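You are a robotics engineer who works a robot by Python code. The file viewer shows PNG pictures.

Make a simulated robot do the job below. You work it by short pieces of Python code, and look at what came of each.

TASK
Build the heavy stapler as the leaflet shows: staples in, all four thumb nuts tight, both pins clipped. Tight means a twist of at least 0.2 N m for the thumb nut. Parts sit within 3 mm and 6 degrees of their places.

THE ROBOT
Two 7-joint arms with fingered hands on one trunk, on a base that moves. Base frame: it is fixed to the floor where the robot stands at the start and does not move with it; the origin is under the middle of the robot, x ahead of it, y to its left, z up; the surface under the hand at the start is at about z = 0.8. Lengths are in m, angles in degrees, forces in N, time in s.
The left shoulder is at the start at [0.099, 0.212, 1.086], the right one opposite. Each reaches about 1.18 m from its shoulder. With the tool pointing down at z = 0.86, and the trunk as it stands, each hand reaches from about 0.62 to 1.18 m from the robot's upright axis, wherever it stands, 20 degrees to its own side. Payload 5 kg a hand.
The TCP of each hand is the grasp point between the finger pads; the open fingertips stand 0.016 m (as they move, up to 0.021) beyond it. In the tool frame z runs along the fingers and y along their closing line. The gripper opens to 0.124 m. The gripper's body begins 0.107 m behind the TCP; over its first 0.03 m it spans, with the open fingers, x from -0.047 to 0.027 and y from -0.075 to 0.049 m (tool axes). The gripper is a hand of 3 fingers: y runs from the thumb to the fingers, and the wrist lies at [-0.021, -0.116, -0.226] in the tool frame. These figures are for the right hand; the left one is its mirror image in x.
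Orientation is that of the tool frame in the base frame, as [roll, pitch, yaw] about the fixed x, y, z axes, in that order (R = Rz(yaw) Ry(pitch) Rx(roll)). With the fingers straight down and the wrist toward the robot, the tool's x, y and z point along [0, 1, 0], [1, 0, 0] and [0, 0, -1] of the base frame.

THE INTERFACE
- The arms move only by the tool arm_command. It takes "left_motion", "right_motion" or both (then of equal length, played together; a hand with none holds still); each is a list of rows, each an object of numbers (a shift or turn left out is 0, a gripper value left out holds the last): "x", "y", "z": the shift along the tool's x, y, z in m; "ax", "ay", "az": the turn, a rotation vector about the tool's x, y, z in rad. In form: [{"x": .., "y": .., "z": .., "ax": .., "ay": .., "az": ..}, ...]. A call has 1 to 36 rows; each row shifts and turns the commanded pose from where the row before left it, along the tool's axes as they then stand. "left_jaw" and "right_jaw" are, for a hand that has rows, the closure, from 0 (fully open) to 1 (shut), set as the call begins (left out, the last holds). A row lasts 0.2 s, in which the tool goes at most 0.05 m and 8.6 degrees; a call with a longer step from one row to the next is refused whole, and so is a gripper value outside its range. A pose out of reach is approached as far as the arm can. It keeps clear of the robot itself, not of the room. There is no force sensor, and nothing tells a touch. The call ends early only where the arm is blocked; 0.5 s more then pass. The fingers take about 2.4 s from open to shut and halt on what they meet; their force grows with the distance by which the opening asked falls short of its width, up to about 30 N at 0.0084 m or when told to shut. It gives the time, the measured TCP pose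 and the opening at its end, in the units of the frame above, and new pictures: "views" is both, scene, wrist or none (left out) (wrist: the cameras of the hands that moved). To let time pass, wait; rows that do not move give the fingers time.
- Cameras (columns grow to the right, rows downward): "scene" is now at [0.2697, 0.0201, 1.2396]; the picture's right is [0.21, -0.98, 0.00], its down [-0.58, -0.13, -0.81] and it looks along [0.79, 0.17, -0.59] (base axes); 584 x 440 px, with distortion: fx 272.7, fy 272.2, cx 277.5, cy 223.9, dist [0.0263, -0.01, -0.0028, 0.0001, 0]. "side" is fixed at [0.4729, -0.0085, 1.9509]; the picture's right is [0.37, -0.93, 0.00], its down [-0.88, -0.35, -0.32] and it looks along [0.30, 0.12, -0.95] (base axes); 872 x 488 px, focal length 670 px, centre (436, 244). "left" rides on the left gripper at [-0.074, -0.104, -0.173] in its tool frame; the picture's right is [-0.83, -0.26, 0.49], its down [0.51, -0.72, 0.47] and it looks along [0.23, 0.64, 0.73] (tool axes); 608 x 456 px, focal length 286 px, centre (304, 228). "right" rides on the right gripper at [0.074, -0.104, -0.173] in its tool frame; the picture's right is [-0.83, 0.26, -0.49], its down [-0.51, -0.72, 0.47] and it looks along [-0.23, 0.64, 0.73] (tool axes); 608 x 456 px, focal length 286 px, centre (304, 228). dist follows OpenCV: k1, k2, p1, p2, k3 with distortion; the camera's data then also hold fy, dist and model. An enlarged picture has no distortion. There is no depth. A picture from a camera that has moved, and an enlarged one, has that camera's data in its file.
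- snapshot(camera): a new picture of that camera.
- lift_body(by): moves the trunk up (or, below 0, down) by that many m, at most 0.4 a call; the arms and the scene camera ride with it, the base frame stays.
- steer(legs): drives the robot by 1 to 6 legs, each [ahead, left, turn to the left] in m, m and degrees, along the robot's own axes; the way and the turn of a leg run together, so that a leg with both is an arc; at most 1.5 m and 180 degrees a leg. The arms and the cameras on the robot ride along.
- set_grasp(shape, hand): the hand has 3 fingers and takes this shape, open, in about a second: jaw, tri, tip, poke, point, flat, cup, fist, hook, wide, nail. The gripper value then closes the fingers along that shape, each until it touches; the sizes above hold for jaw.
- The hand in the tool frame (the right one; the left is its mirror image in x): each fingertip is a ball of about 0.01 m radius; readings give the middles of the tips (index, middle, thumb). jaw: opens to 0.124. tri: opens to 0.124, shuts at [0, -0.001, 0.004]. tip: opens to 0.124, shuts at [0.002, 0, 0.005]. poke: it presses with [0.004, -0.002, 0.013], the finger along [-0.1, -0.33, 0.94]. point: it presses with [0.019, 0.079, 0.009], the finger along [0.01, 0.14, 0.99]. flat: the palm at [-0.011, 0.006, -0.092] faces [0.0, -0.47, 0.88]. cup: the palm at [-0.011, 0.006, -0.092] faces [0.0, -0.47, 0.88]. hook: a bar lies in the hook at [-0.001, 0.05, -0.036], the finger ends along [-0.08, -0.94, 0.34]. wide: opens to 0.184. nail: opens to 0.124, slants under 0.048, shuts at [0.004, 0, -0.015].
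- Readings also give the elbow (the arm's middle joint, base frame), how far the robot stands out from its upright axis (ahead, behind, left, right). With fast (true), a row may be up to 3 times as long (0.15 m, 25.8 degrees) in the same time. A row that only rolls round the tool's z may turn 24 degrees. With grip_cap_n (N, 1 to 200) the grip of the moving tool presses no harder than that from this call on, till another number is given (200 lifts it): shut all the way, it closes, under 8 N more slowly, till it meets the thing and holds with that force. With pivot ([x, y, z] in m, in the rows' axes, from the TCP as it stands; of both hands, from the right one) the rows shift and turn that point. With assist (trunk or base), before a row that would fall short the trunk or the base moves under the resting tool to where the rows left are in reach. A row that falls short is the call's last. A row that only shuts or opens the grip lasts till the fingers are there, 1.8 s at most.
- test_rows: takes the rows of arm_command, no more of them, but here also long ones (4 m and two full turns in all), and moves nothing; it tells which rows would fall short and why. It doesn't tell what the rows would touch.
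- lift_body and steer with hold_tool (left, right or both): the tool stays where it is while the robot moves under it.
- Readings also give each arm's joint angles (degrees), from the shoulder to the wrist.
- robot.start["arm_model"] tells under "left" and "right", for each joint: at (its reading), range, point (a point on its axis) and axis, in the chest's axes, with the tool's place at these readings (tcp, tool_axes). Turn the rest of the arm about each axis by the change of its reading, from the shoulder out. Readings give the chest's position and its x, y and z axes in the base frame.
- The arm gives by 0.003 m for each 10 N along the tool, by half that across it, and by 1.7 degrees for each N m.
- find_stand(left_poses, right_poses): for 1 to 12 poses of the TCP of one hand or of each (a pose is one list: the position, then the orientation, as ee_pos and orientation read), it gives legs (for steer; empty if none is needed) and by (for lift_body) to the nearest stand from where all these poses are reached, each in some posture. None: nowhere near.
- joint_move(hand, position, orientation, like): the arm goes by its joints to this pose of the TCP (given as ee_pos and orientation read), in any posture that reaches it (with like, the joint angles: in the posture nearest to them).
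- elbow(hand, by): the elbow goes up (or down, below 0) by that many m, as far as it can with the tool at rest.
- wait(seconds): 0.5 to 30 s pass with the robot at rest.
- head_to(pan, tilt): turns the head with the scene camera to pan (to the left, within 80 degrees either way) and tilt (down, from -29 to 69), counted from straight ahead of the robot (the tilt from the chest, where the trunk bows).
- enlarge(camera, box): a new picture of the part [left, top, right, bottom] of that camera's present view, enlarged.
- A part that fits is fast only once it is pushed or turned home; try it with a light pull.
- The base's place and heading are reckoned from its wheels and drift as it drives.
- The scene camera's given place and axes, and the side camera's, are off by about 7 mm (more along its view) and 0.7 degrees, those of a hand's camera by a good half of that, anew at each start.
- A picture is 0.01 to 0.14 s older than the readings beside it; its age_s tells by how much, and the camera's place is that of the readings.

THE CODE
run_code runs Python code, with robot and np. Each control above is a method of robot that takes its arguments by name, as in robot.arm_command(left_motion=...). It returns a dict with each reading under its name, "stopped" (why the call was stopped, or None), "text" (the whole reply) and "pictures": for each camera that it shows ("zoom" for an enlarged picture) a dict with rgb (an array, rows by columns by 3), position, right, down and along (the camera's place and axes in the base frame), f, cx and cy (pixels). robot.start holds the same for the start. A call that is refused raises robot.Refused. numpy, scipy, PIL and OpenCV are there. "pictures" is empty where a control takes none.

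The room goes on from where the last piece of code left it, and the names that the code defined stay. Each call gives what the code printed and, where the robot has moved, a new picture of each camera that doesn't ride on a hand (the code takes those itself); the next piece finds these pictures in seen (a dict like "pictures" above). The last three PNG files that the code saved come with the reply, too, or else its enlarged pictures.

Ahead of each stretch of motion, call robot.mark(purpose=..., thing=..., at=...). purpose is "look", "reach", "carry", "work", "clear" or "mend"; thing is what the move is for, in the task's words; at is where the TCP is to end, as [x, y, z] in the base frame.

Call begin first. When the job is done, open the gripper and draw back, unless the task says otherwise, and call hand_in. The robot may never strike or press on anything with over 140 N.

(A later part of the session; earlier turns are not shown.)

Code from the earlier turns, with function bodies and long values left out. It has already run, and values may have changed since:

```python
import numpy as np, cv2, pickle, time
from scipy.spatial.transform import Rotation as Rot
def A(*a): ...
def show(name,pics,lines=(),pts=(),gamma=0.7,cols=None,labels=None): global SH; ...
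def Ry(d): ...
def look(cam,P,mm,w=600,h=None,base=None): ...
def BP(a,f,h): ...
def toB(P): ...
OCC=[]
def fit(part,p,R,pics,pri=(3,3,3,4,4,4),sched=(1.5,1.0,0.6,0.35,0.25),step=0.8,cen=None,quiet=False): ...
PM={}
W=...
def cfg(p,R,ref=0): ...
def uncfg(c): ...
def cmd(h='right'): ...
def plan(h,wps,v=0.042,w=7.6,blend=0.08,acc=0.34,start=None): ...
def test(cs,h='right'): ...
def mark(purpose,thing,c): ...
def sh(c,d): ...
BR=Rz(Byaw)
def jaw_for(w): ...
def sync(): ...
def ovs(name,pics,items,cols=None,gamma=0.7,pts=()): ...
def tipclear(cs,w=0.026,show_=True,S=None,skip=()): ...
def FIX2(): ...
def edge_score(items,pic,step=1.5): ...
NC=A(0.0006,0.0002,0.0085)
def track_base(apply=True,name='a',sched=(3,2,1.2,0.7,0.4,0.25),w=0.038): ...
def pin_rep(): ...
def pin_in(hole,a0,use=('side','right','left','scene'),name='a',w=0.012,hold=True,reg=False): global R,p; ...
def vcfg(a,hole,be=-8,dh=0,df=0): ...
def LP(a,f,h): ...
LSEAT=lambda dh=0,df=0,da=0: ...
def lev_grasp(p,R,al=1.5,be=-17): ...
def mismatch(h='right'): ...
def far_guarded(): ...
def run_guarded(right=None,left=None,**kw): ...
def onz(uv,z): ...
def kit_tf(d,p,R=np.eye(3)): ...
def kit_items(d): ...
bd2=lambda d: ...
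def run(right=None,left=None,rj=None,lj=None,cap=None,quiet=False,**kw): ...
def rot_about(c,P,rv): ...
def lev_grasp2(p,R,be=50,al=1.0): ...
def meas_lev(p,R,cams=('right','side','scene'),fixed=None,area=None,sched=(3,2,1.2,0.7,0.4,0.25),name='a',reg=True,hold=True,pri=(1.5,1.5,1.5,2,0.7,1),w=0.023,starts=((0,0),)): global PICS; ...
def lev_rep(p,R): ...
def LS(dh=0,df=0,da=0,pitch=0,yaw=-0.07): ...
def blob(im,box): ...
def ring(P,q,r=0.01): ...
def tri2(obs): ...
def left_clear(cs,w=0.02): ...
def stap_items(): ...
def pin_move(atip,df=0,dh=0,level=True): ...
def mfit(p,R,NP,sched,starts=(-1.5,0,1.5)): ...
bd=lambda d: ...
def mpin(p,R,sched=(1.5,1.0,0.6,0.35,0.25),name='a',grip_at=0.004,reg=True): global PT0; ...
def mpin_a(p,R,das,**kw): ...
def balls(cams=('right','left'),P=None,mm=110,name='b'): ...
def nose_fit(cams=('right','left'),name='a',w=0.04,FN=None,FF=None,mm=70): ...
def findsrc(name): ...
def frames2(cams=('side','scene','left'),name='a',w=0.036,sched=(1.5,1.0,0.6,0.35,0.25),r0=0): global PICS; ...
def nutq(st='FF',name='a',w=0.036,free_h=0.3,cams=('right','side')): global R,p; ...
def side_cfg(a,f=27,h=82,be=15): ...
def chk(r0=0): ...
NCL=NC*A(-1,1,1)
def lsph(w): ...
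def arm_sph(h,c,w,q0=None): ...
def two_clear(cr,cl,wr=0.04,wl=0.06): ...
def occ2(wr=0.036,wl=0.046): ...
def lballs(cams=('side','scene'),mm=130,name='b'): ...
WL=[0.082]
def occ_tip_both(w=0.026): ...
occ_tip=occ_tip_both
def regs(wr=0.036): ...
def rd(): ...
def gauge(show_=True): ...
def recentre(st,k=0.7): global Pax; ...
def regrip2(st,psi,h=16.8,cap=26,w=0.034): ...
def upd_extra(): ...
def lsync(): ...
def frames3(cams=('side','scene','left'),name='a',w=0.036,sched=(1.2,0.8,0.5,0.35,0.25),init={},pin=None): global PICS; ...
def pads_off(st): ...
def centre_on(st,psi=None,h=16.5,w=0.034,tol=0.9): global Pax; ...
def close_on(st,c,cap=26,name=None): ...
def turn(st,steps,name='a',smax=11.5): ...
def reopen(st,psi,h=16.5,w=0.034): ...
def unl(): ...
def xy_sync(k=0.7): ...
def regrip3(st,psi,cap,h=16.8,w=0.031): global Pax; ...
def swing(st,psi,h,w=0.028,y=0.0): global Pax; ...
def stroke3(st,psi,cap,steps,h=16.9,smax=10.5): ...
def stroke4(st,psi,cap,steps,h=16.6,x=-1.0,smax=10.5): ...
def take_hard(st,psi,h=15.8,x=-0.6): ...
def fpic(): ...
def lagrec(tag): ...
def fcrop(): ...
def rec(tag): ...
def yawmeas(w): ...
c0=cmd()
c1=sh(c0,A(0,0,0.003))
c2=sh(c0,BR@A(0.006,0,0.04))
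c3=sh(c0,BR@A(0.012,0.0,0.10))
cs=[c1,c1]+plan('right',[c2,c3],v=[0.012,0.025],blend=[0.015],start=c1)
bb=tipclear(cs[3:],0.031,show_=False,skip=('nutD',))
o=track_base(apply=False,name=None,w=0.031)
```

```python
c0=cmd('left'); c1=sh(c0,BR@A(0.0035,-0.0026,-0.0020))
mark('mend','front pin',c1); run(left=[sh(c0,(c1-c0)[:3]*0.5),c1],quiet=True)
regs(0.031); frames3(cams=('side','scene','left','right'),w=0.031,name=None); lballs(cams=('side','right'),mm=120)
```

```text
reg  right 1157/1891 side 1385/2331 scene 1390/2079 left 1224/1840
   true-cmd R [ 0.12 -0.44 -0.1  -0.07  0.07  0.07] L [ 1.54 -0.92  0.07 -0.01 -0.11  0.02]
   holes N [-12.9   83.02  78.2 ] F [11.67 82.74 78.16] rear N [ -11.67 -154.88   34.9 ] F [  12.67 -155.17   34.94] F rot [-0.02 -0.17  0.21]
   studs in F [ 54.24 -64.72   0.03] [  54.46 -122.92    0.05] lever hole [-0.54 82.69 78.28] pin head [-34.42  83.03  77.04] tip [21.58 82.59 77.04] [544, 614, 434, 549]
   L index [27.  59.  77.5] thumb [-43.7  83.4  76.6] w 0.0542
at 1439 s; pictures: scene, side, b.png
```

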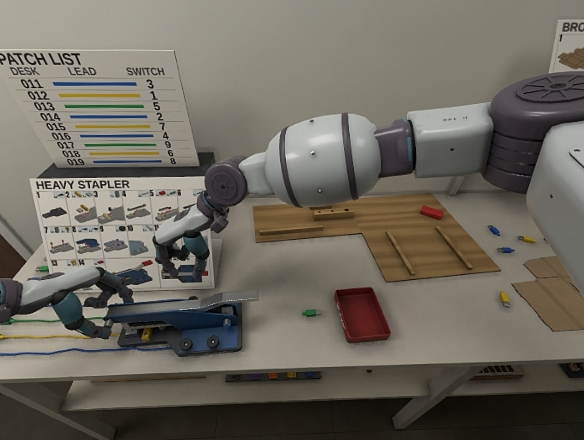

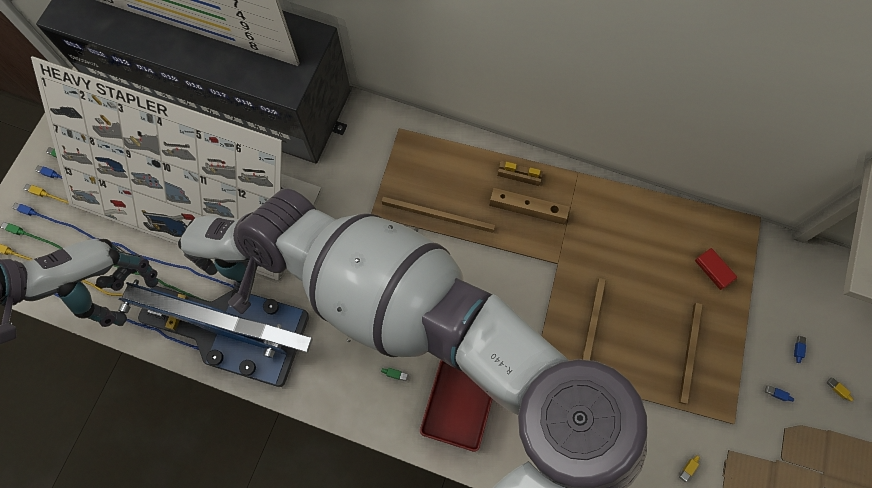

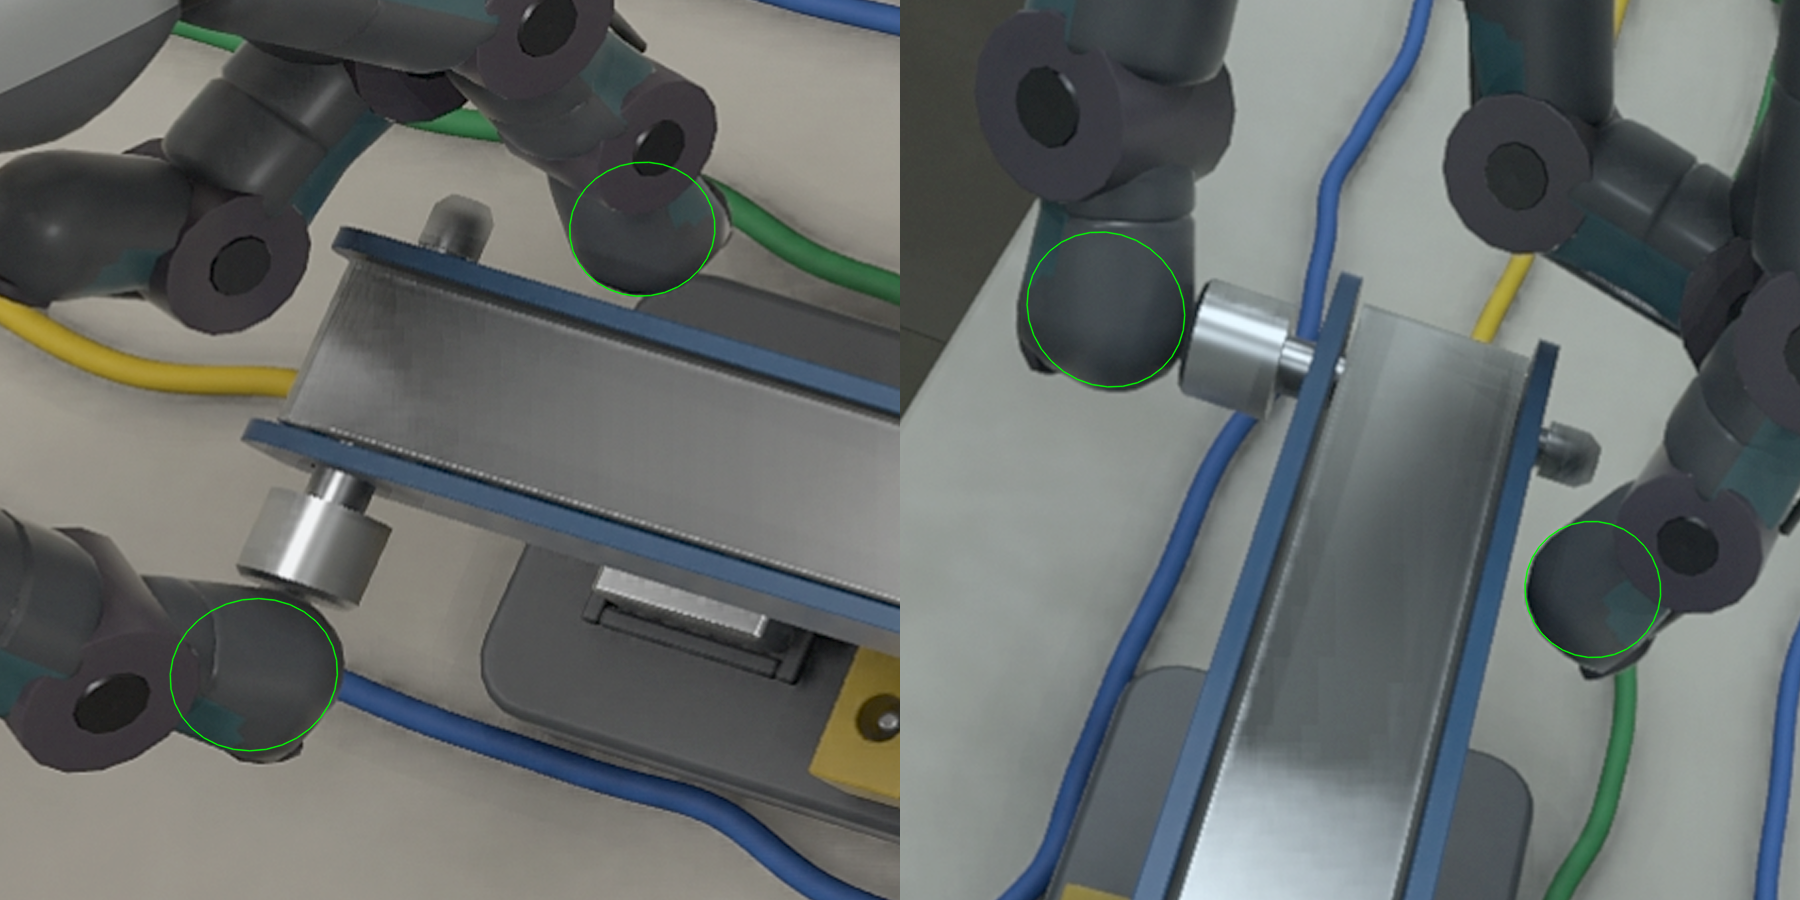

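```python
c0=cmd('left'); c1=sh(c0,BR@A(0.0010,0.0007,-0.0008))
mark('mend','front pin',c1); run(left=[c1]*4,lj=jaw_for(0.040),cap=7,quiet=True)
def fpin(a0,cams=('side','right','left','scene'),name='a',w=0.031):
    occ_tip(w); OCC[:]=[(c,r*(0.85 if r<0.0108 else 1)) for c,r in OCC]; o0=list(OCC); f0,h0=83,77.3
    OCC.extend([(BP(a,f0,h0),0.0058) for a in np.arange(-11,11,3.)])
    NP=[look(c,BP(0,f0,h0),80,800) for c in cams]; out=[]
    for da in(-2,-1,0,1,2):
        R0=BR@Ry(90); p0=BP(a0+da,f0,h0)
        p1,R1=fit(PM['pin'],p0,R0,NP,pri=(1.0,.5,.5,0.01,2,2),sched=(0.8,0.5,0.3,0.2),cen=(0,0,28),step=0.4,quiet=True)
        out.append((sum(float(edge_score([(PM['pin'],p1,R1)],q,0.5)[0]) for q in NP),p1,R1))
    OCC[:]=o0; out.sort(key=lambda x:-x[0])
    for sc,p1,R1 in out[:2]: print('   sc %.0f'%sc,'head',np.round(toB(p1),2),'tip',np.round(toB(p1+R1@A(0,0,0.056)),2))
    W['pin1']=out[0][1:]
    if name: ovs(name,NP[:2],[(PM['pin'],*W['pin1'])]+FIX2()[:2],cols=2)
WL[0]=0.044; regs(0.031); fpin(-29.5); lballs(cams=('side','right'),mm=120)
```

```text
reg  right 1195/1897 side 1401/2330 scene 1385/2075 left 1242/1821
   true-cmd R [-0.18 -0.46 -0.04 -0.04  0.1   0.05] L [ 0.91 -0.95 -0.52  0.09 -0.18 -0.07]
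   sc 541 head [-31.49  82.57  77.23] tip [24.51 82.45 78.02]
   sc 528 head [-31.61  82.5   77.4 ] tip [24.39 82.73 77.56]
   L index [21.6 61.  76.5] thumb [-40.2  82.3  76.6] w 0.0466
at 1440 s; pictures: scene, side, a.png, b.png
```

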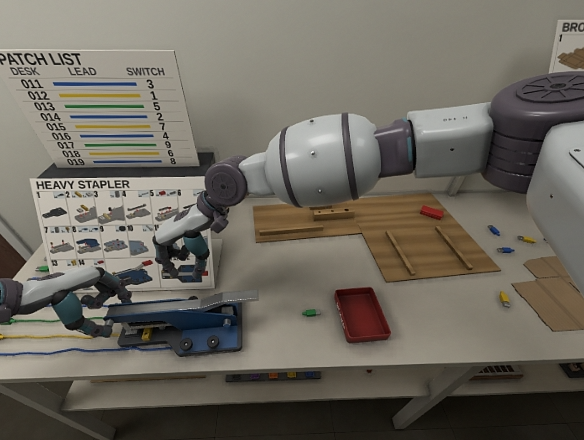

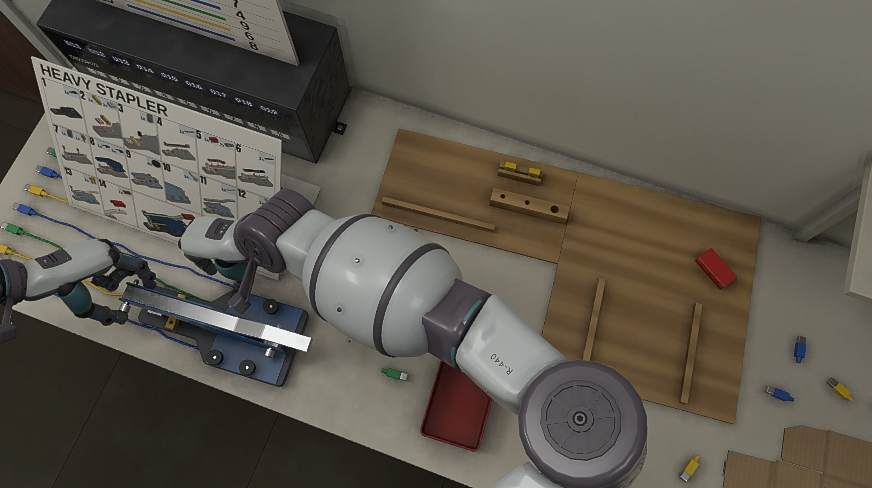

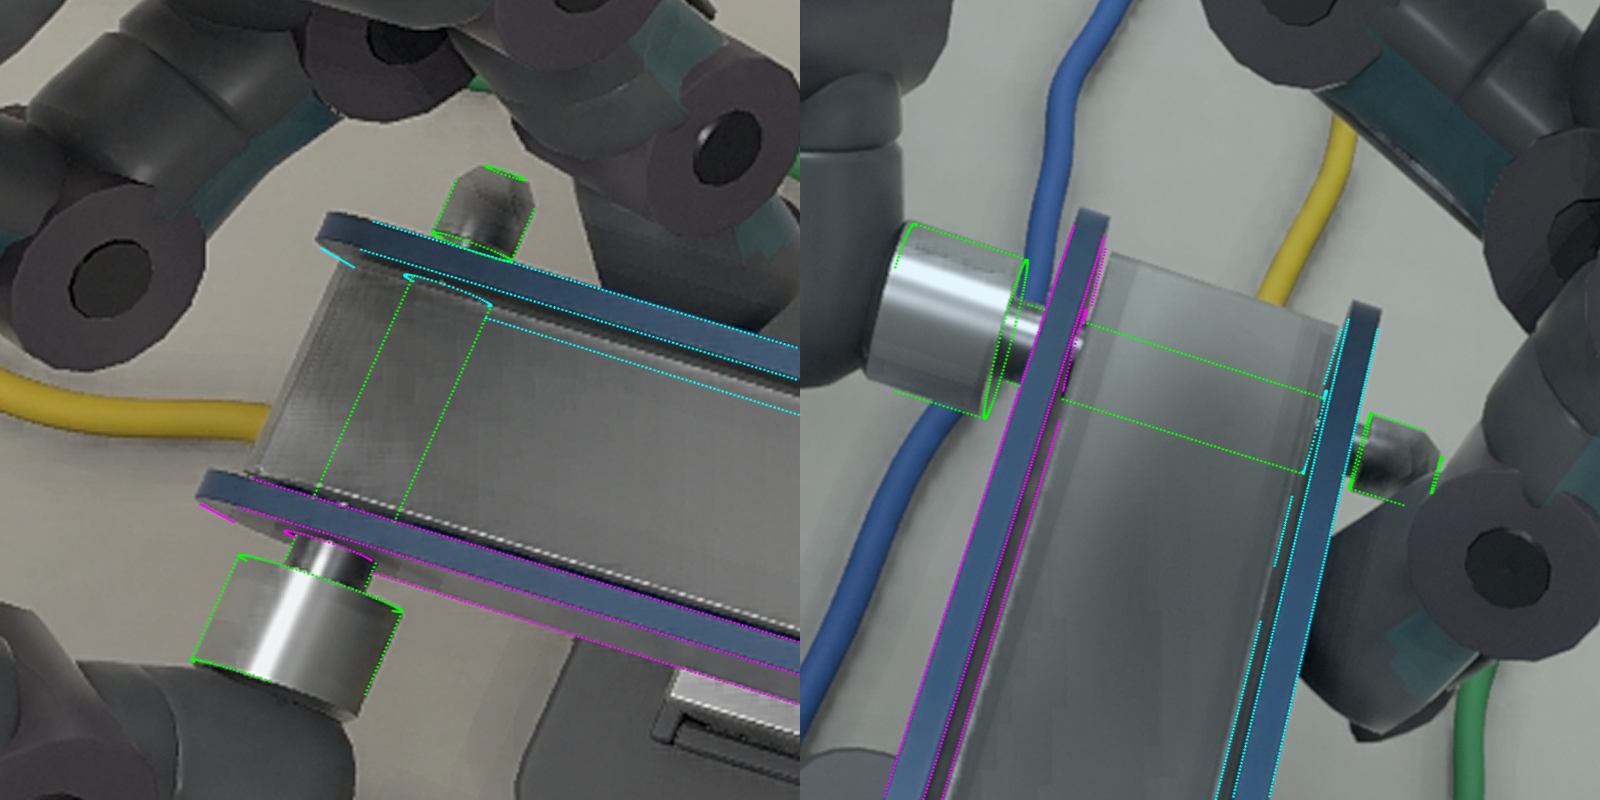

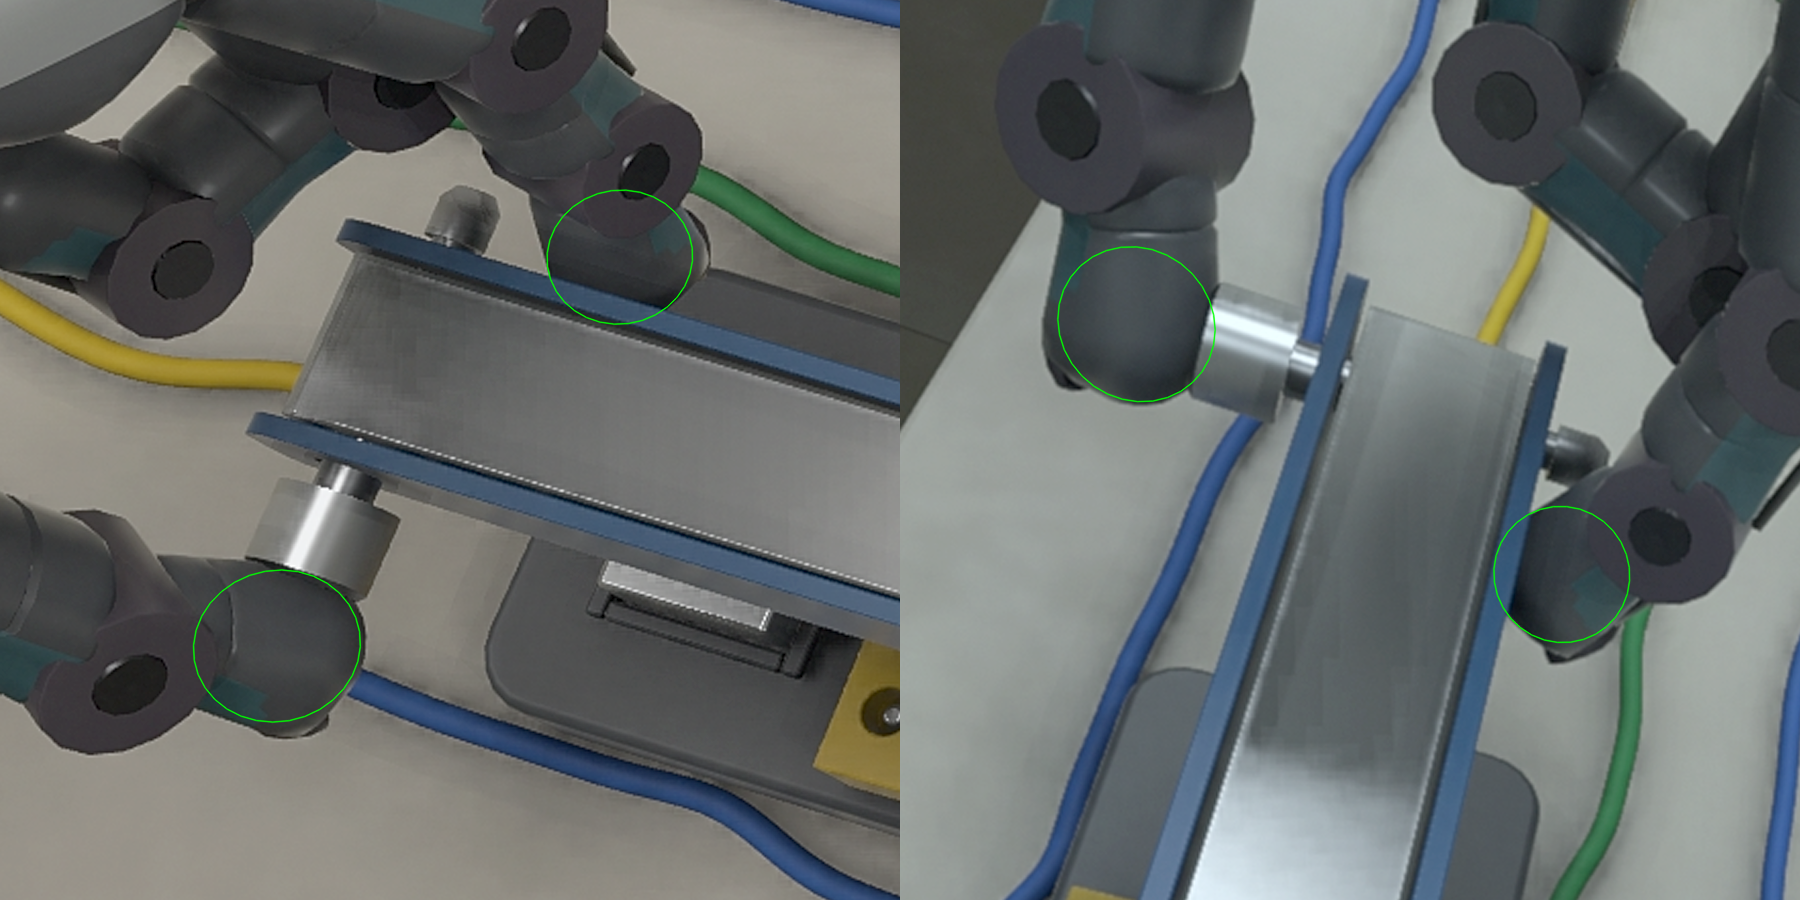

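```python
NPs=[look('side',BP(14,83,78),32,800),look('right',BP(14,83,78),32,800),look('scene',BP(-20,83,78),36,800),look('left',BP(-20,83,78),36,800)]
show('a',NPs[:2]); show('b',NPs[2:])
occ_tip(0.031); ovs('c',NPs,[(PM['pin'],*W['pin1']),(PM['lever'],*W['lever'])]+FIX2()[:2],cols=2)
print([np.round(toB(q.pose()[0]),0) for q in NPs])
```

```text
[array([-116., -465., 1139.]), array([   0., -172.,  301.]), array([-338., -238.,  619.]), array([-114.,  110.,  273.])]
at 1440 s; pictures: a.png, b.png, c.png
```

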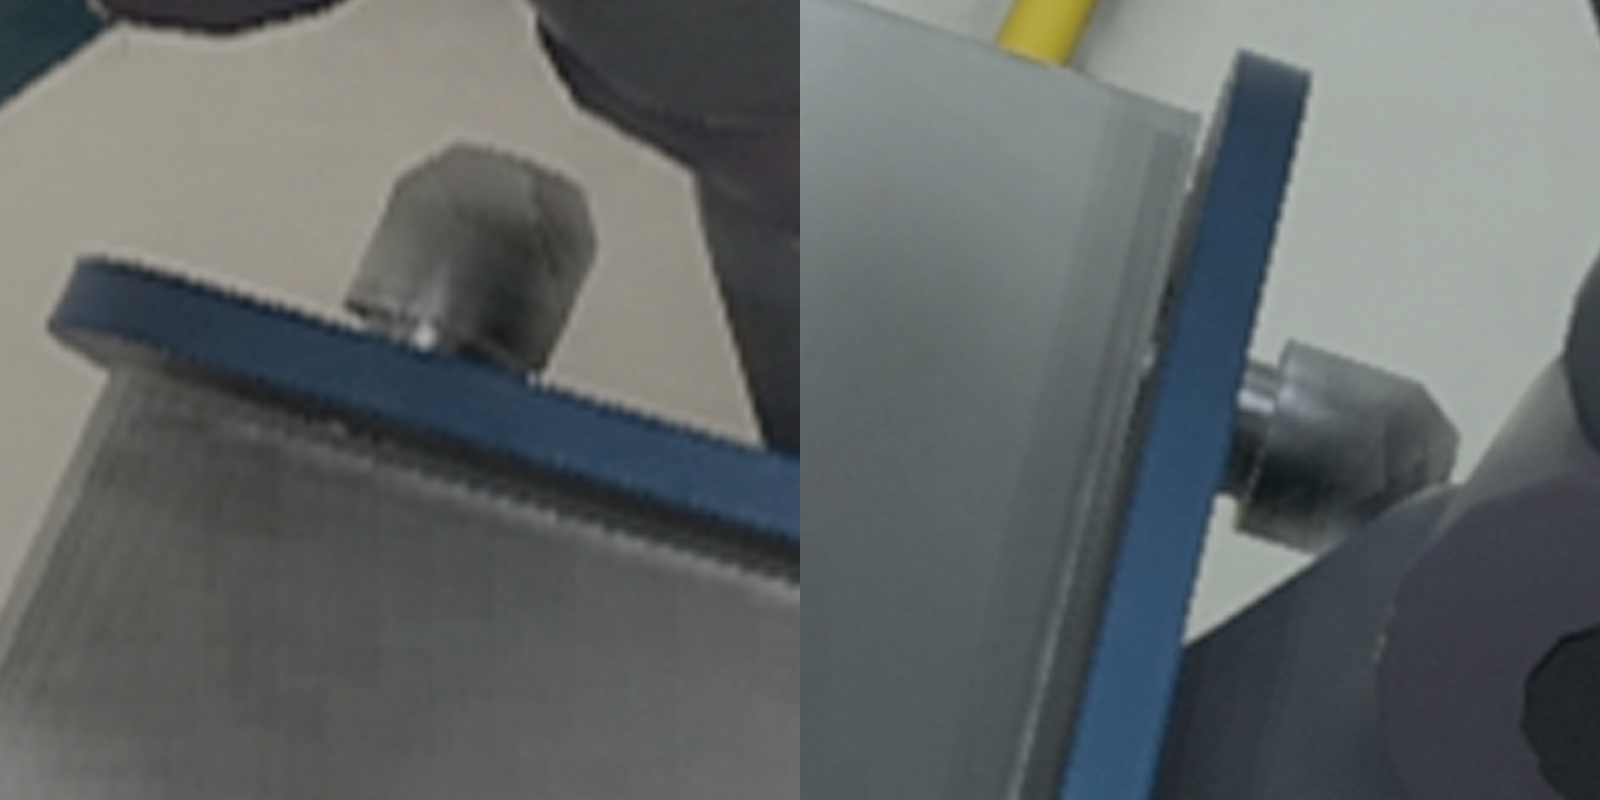

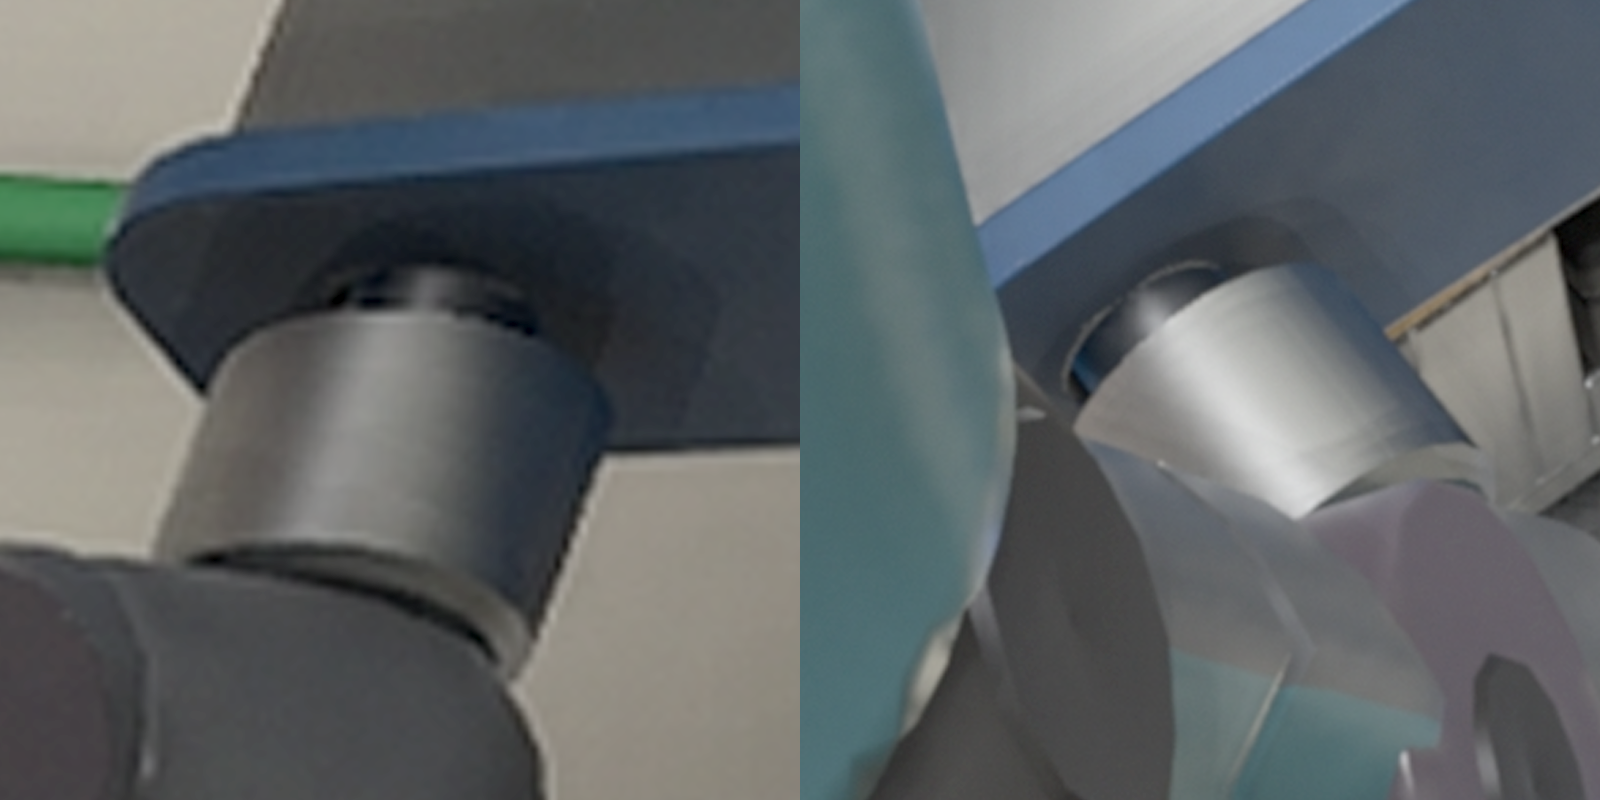

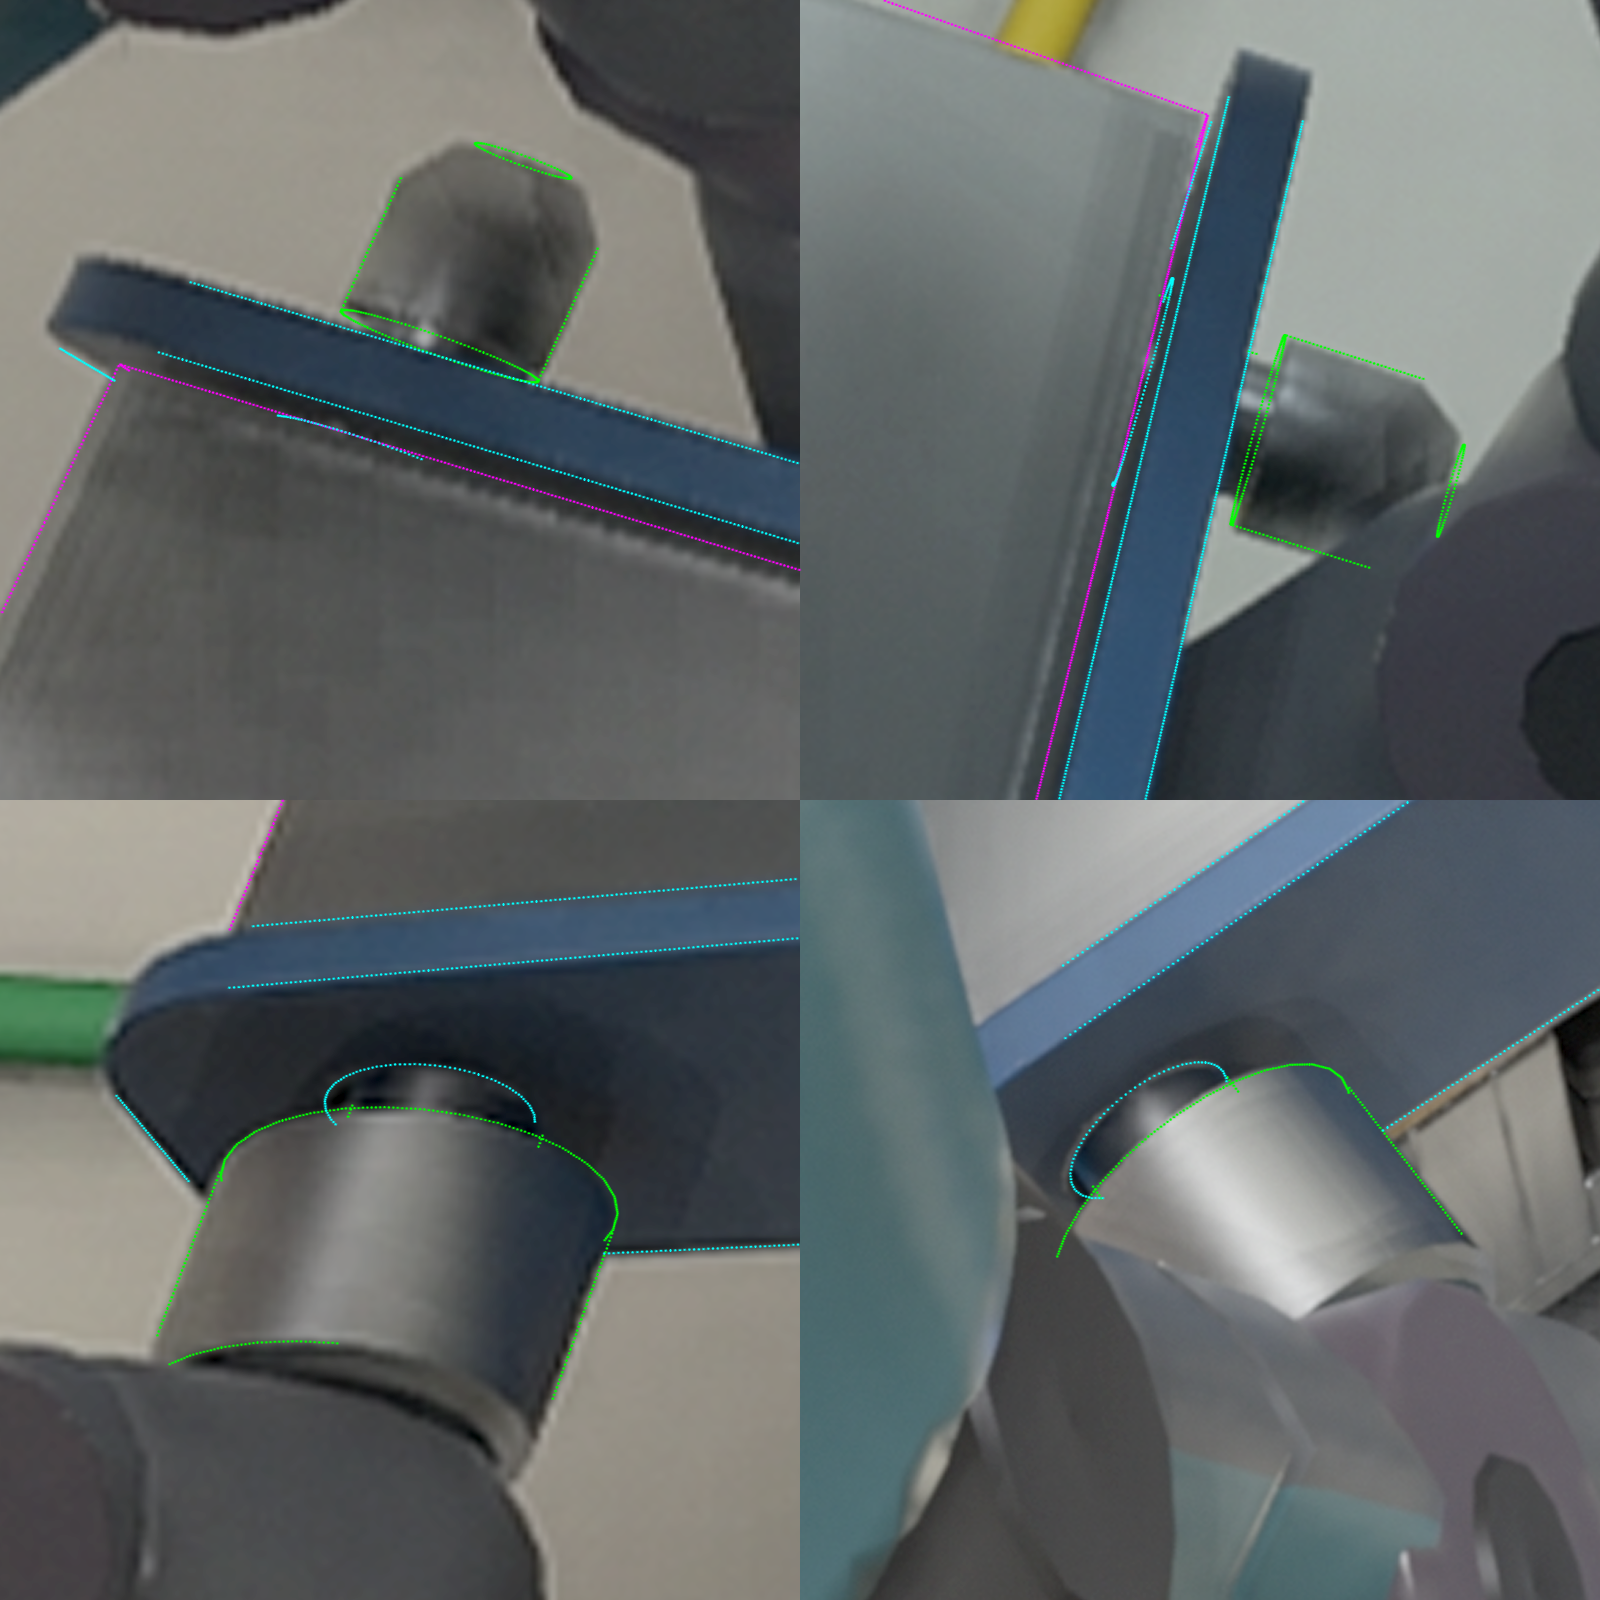

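```python
print(findsrc('rot_about'))
c0=cmd('left'); p0,R0=uncfg(c0); Pi=p0+R0@A(0,0.027,0.0085)
def lroll(c0,df,dh,Pi):
    p0,R0=uncfg(c0); Q=Rot.from_rotvec(BR@A(0,dh/62.,-df/62.)).as_matrix()
    return cfg(Pi+Q@(p0-Pi),Q@R0,c0[3])
c1=lroll(c0,-1.3,-2.6,Pi); th=lambda c:toB(uncfg(c)[0]+uncfg(c)[1]@A(0,-0.033,0.0085)); print(th(c1)-th(c0),c1-c0)
```

```text
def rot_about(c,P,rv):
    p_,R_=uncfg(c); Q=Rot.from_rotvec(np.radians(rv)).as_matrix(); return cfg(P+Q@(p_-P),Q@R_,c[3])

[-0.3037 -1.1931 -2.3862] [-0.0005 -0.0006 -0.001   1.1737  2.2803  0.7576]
at 1440 s; pictures: none, as the robot has not moved
```

```python
mark('mend','front pin',c1); run(left=[c0+(c1-c0)*u for u in(0.33,0.67,1.0)],quiet=True)
regs(0.031); fpin(-29.8); lballs(cams=('side','scene'),mm=120)
```

```text
reg  right 1198/1895 side 1407/2331 scene 1415/2076 left 1183/1785
   true-cmd R [-0.03 -0.49 -0.21 -0.05  0.09  0.07] L [ 0.33 -0.14  0.35  0.04 -0.03 -0.13]
   sc 608 head [-31.59  82.48  76.95] tip [24.4  82.7  77.99]
   sc 590 head [-31.77  82.33  77.25] tip [24.22 82.78 77.84]
   L index [22.2 61.2 77.7] thumb [-41.3  81.1  73.5] w 0.0461
at 1442 s; pictures: scene, side, a.png, b.png
```

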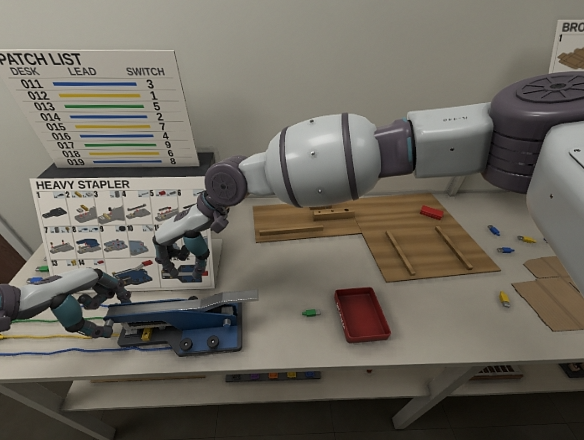

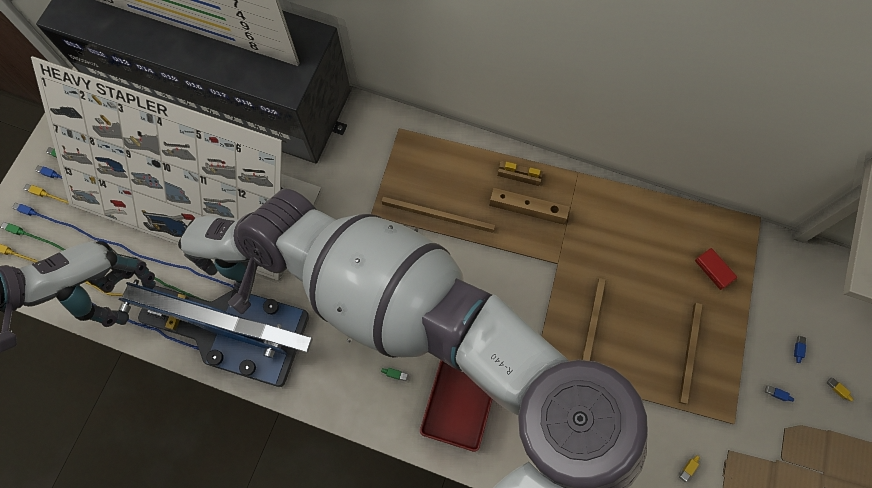

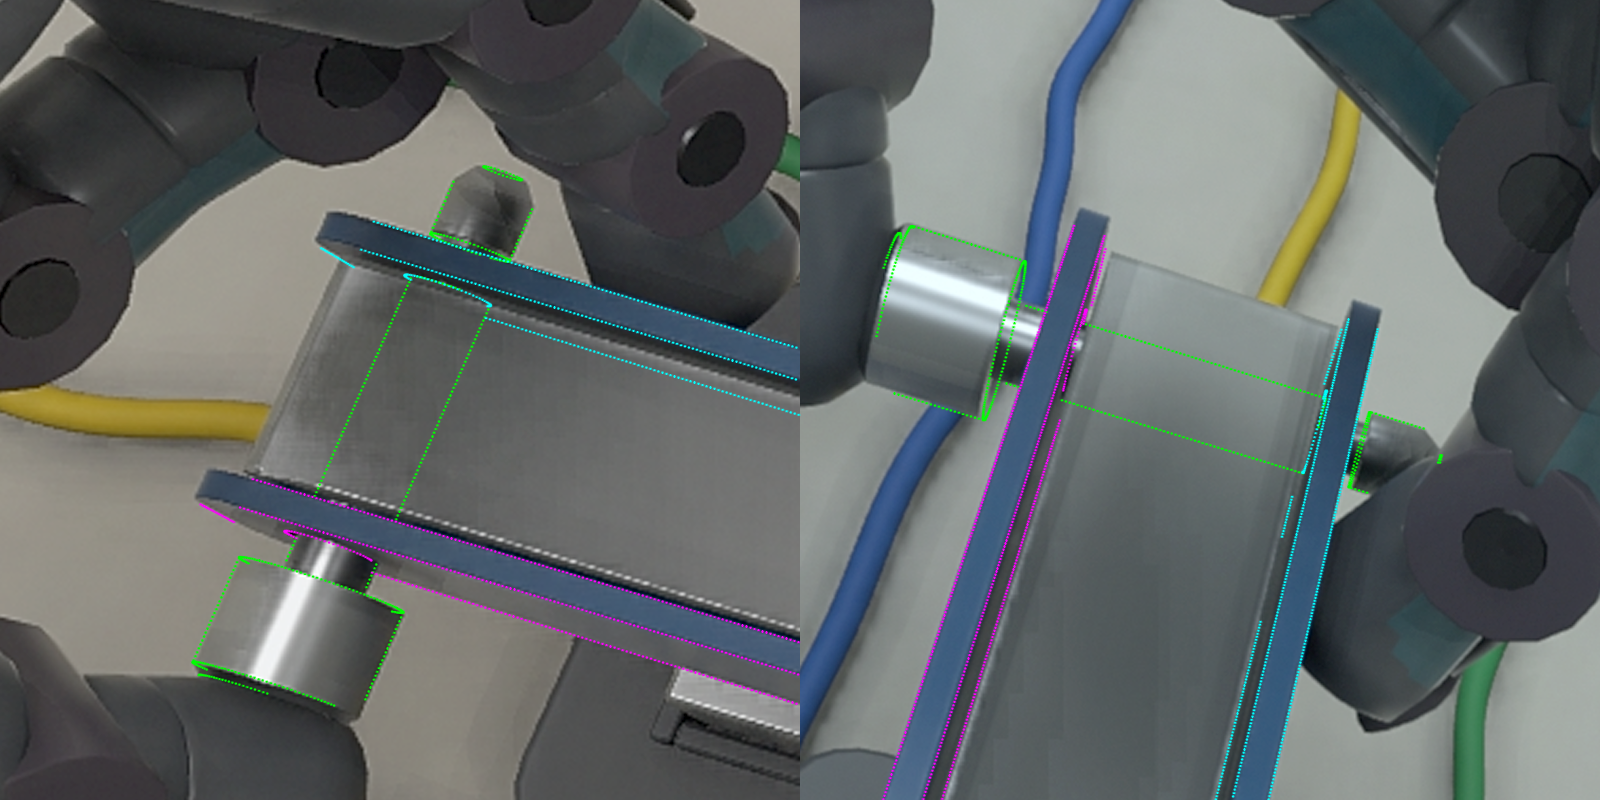

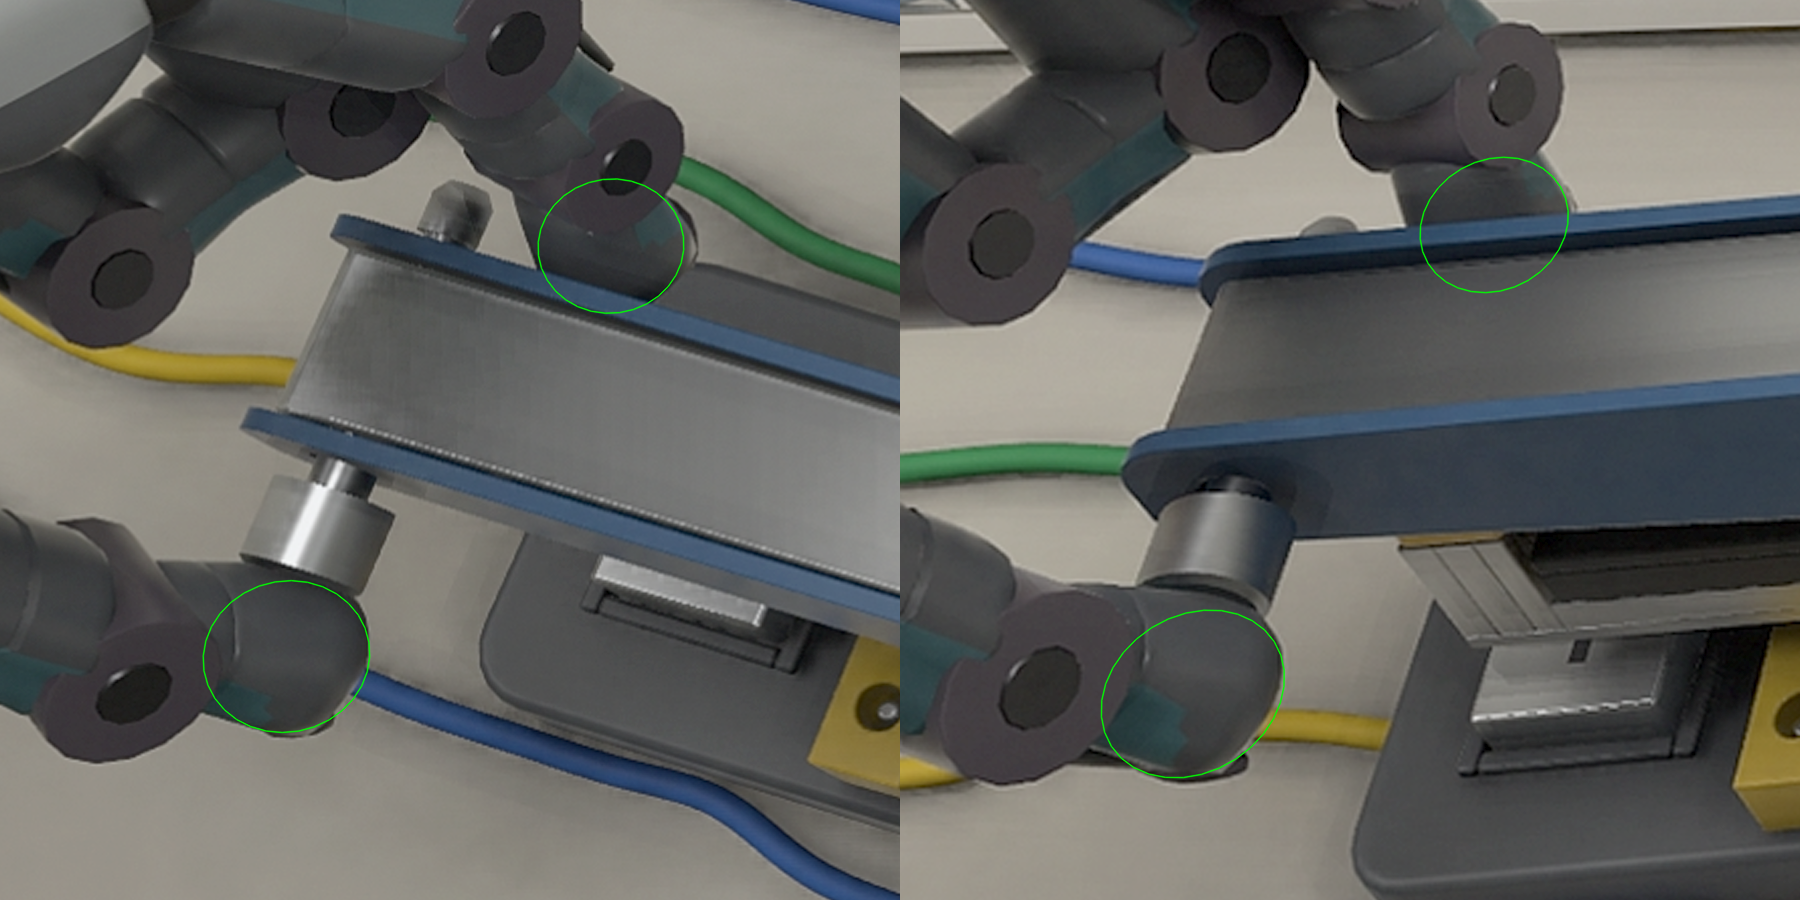

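```python
cb=cmd('left'); path=[lroll(c0,df,dh,Pi) for df,dh in [(0.3,-2.0),(1.6,-0.6),(2.0,1.0),(1.2,2.0)]]
mark('mend','front pin',path[-1]); run(left=path,quiet=True)
regs(0.031); fpin(-29.8); lballs(cams=('side','scene'),mm=120)
```

```text
reg  right 1201/1900 side 1415/2331 scene 1400/2076 left 1165/1841
   true-cmd R [-0.22 -0.66 -0.03 -0.05  0.14  0.04] L [ 0.71 -0.72 -0.63  0.33  0.08 -0.25]
   sc 528 head [-31.31  83.72  78.74] tip [24.64 82.09 77.31]
   sc 523 head [-31.42  83.65  78.91] tip [24.53 82.32 76.98]
   L index [21.  61.2 76.8] thumb [-40.7  83.8  78.6] w 0.0469
at 1443 s; pictures: scene, side, a.png, b.png
```

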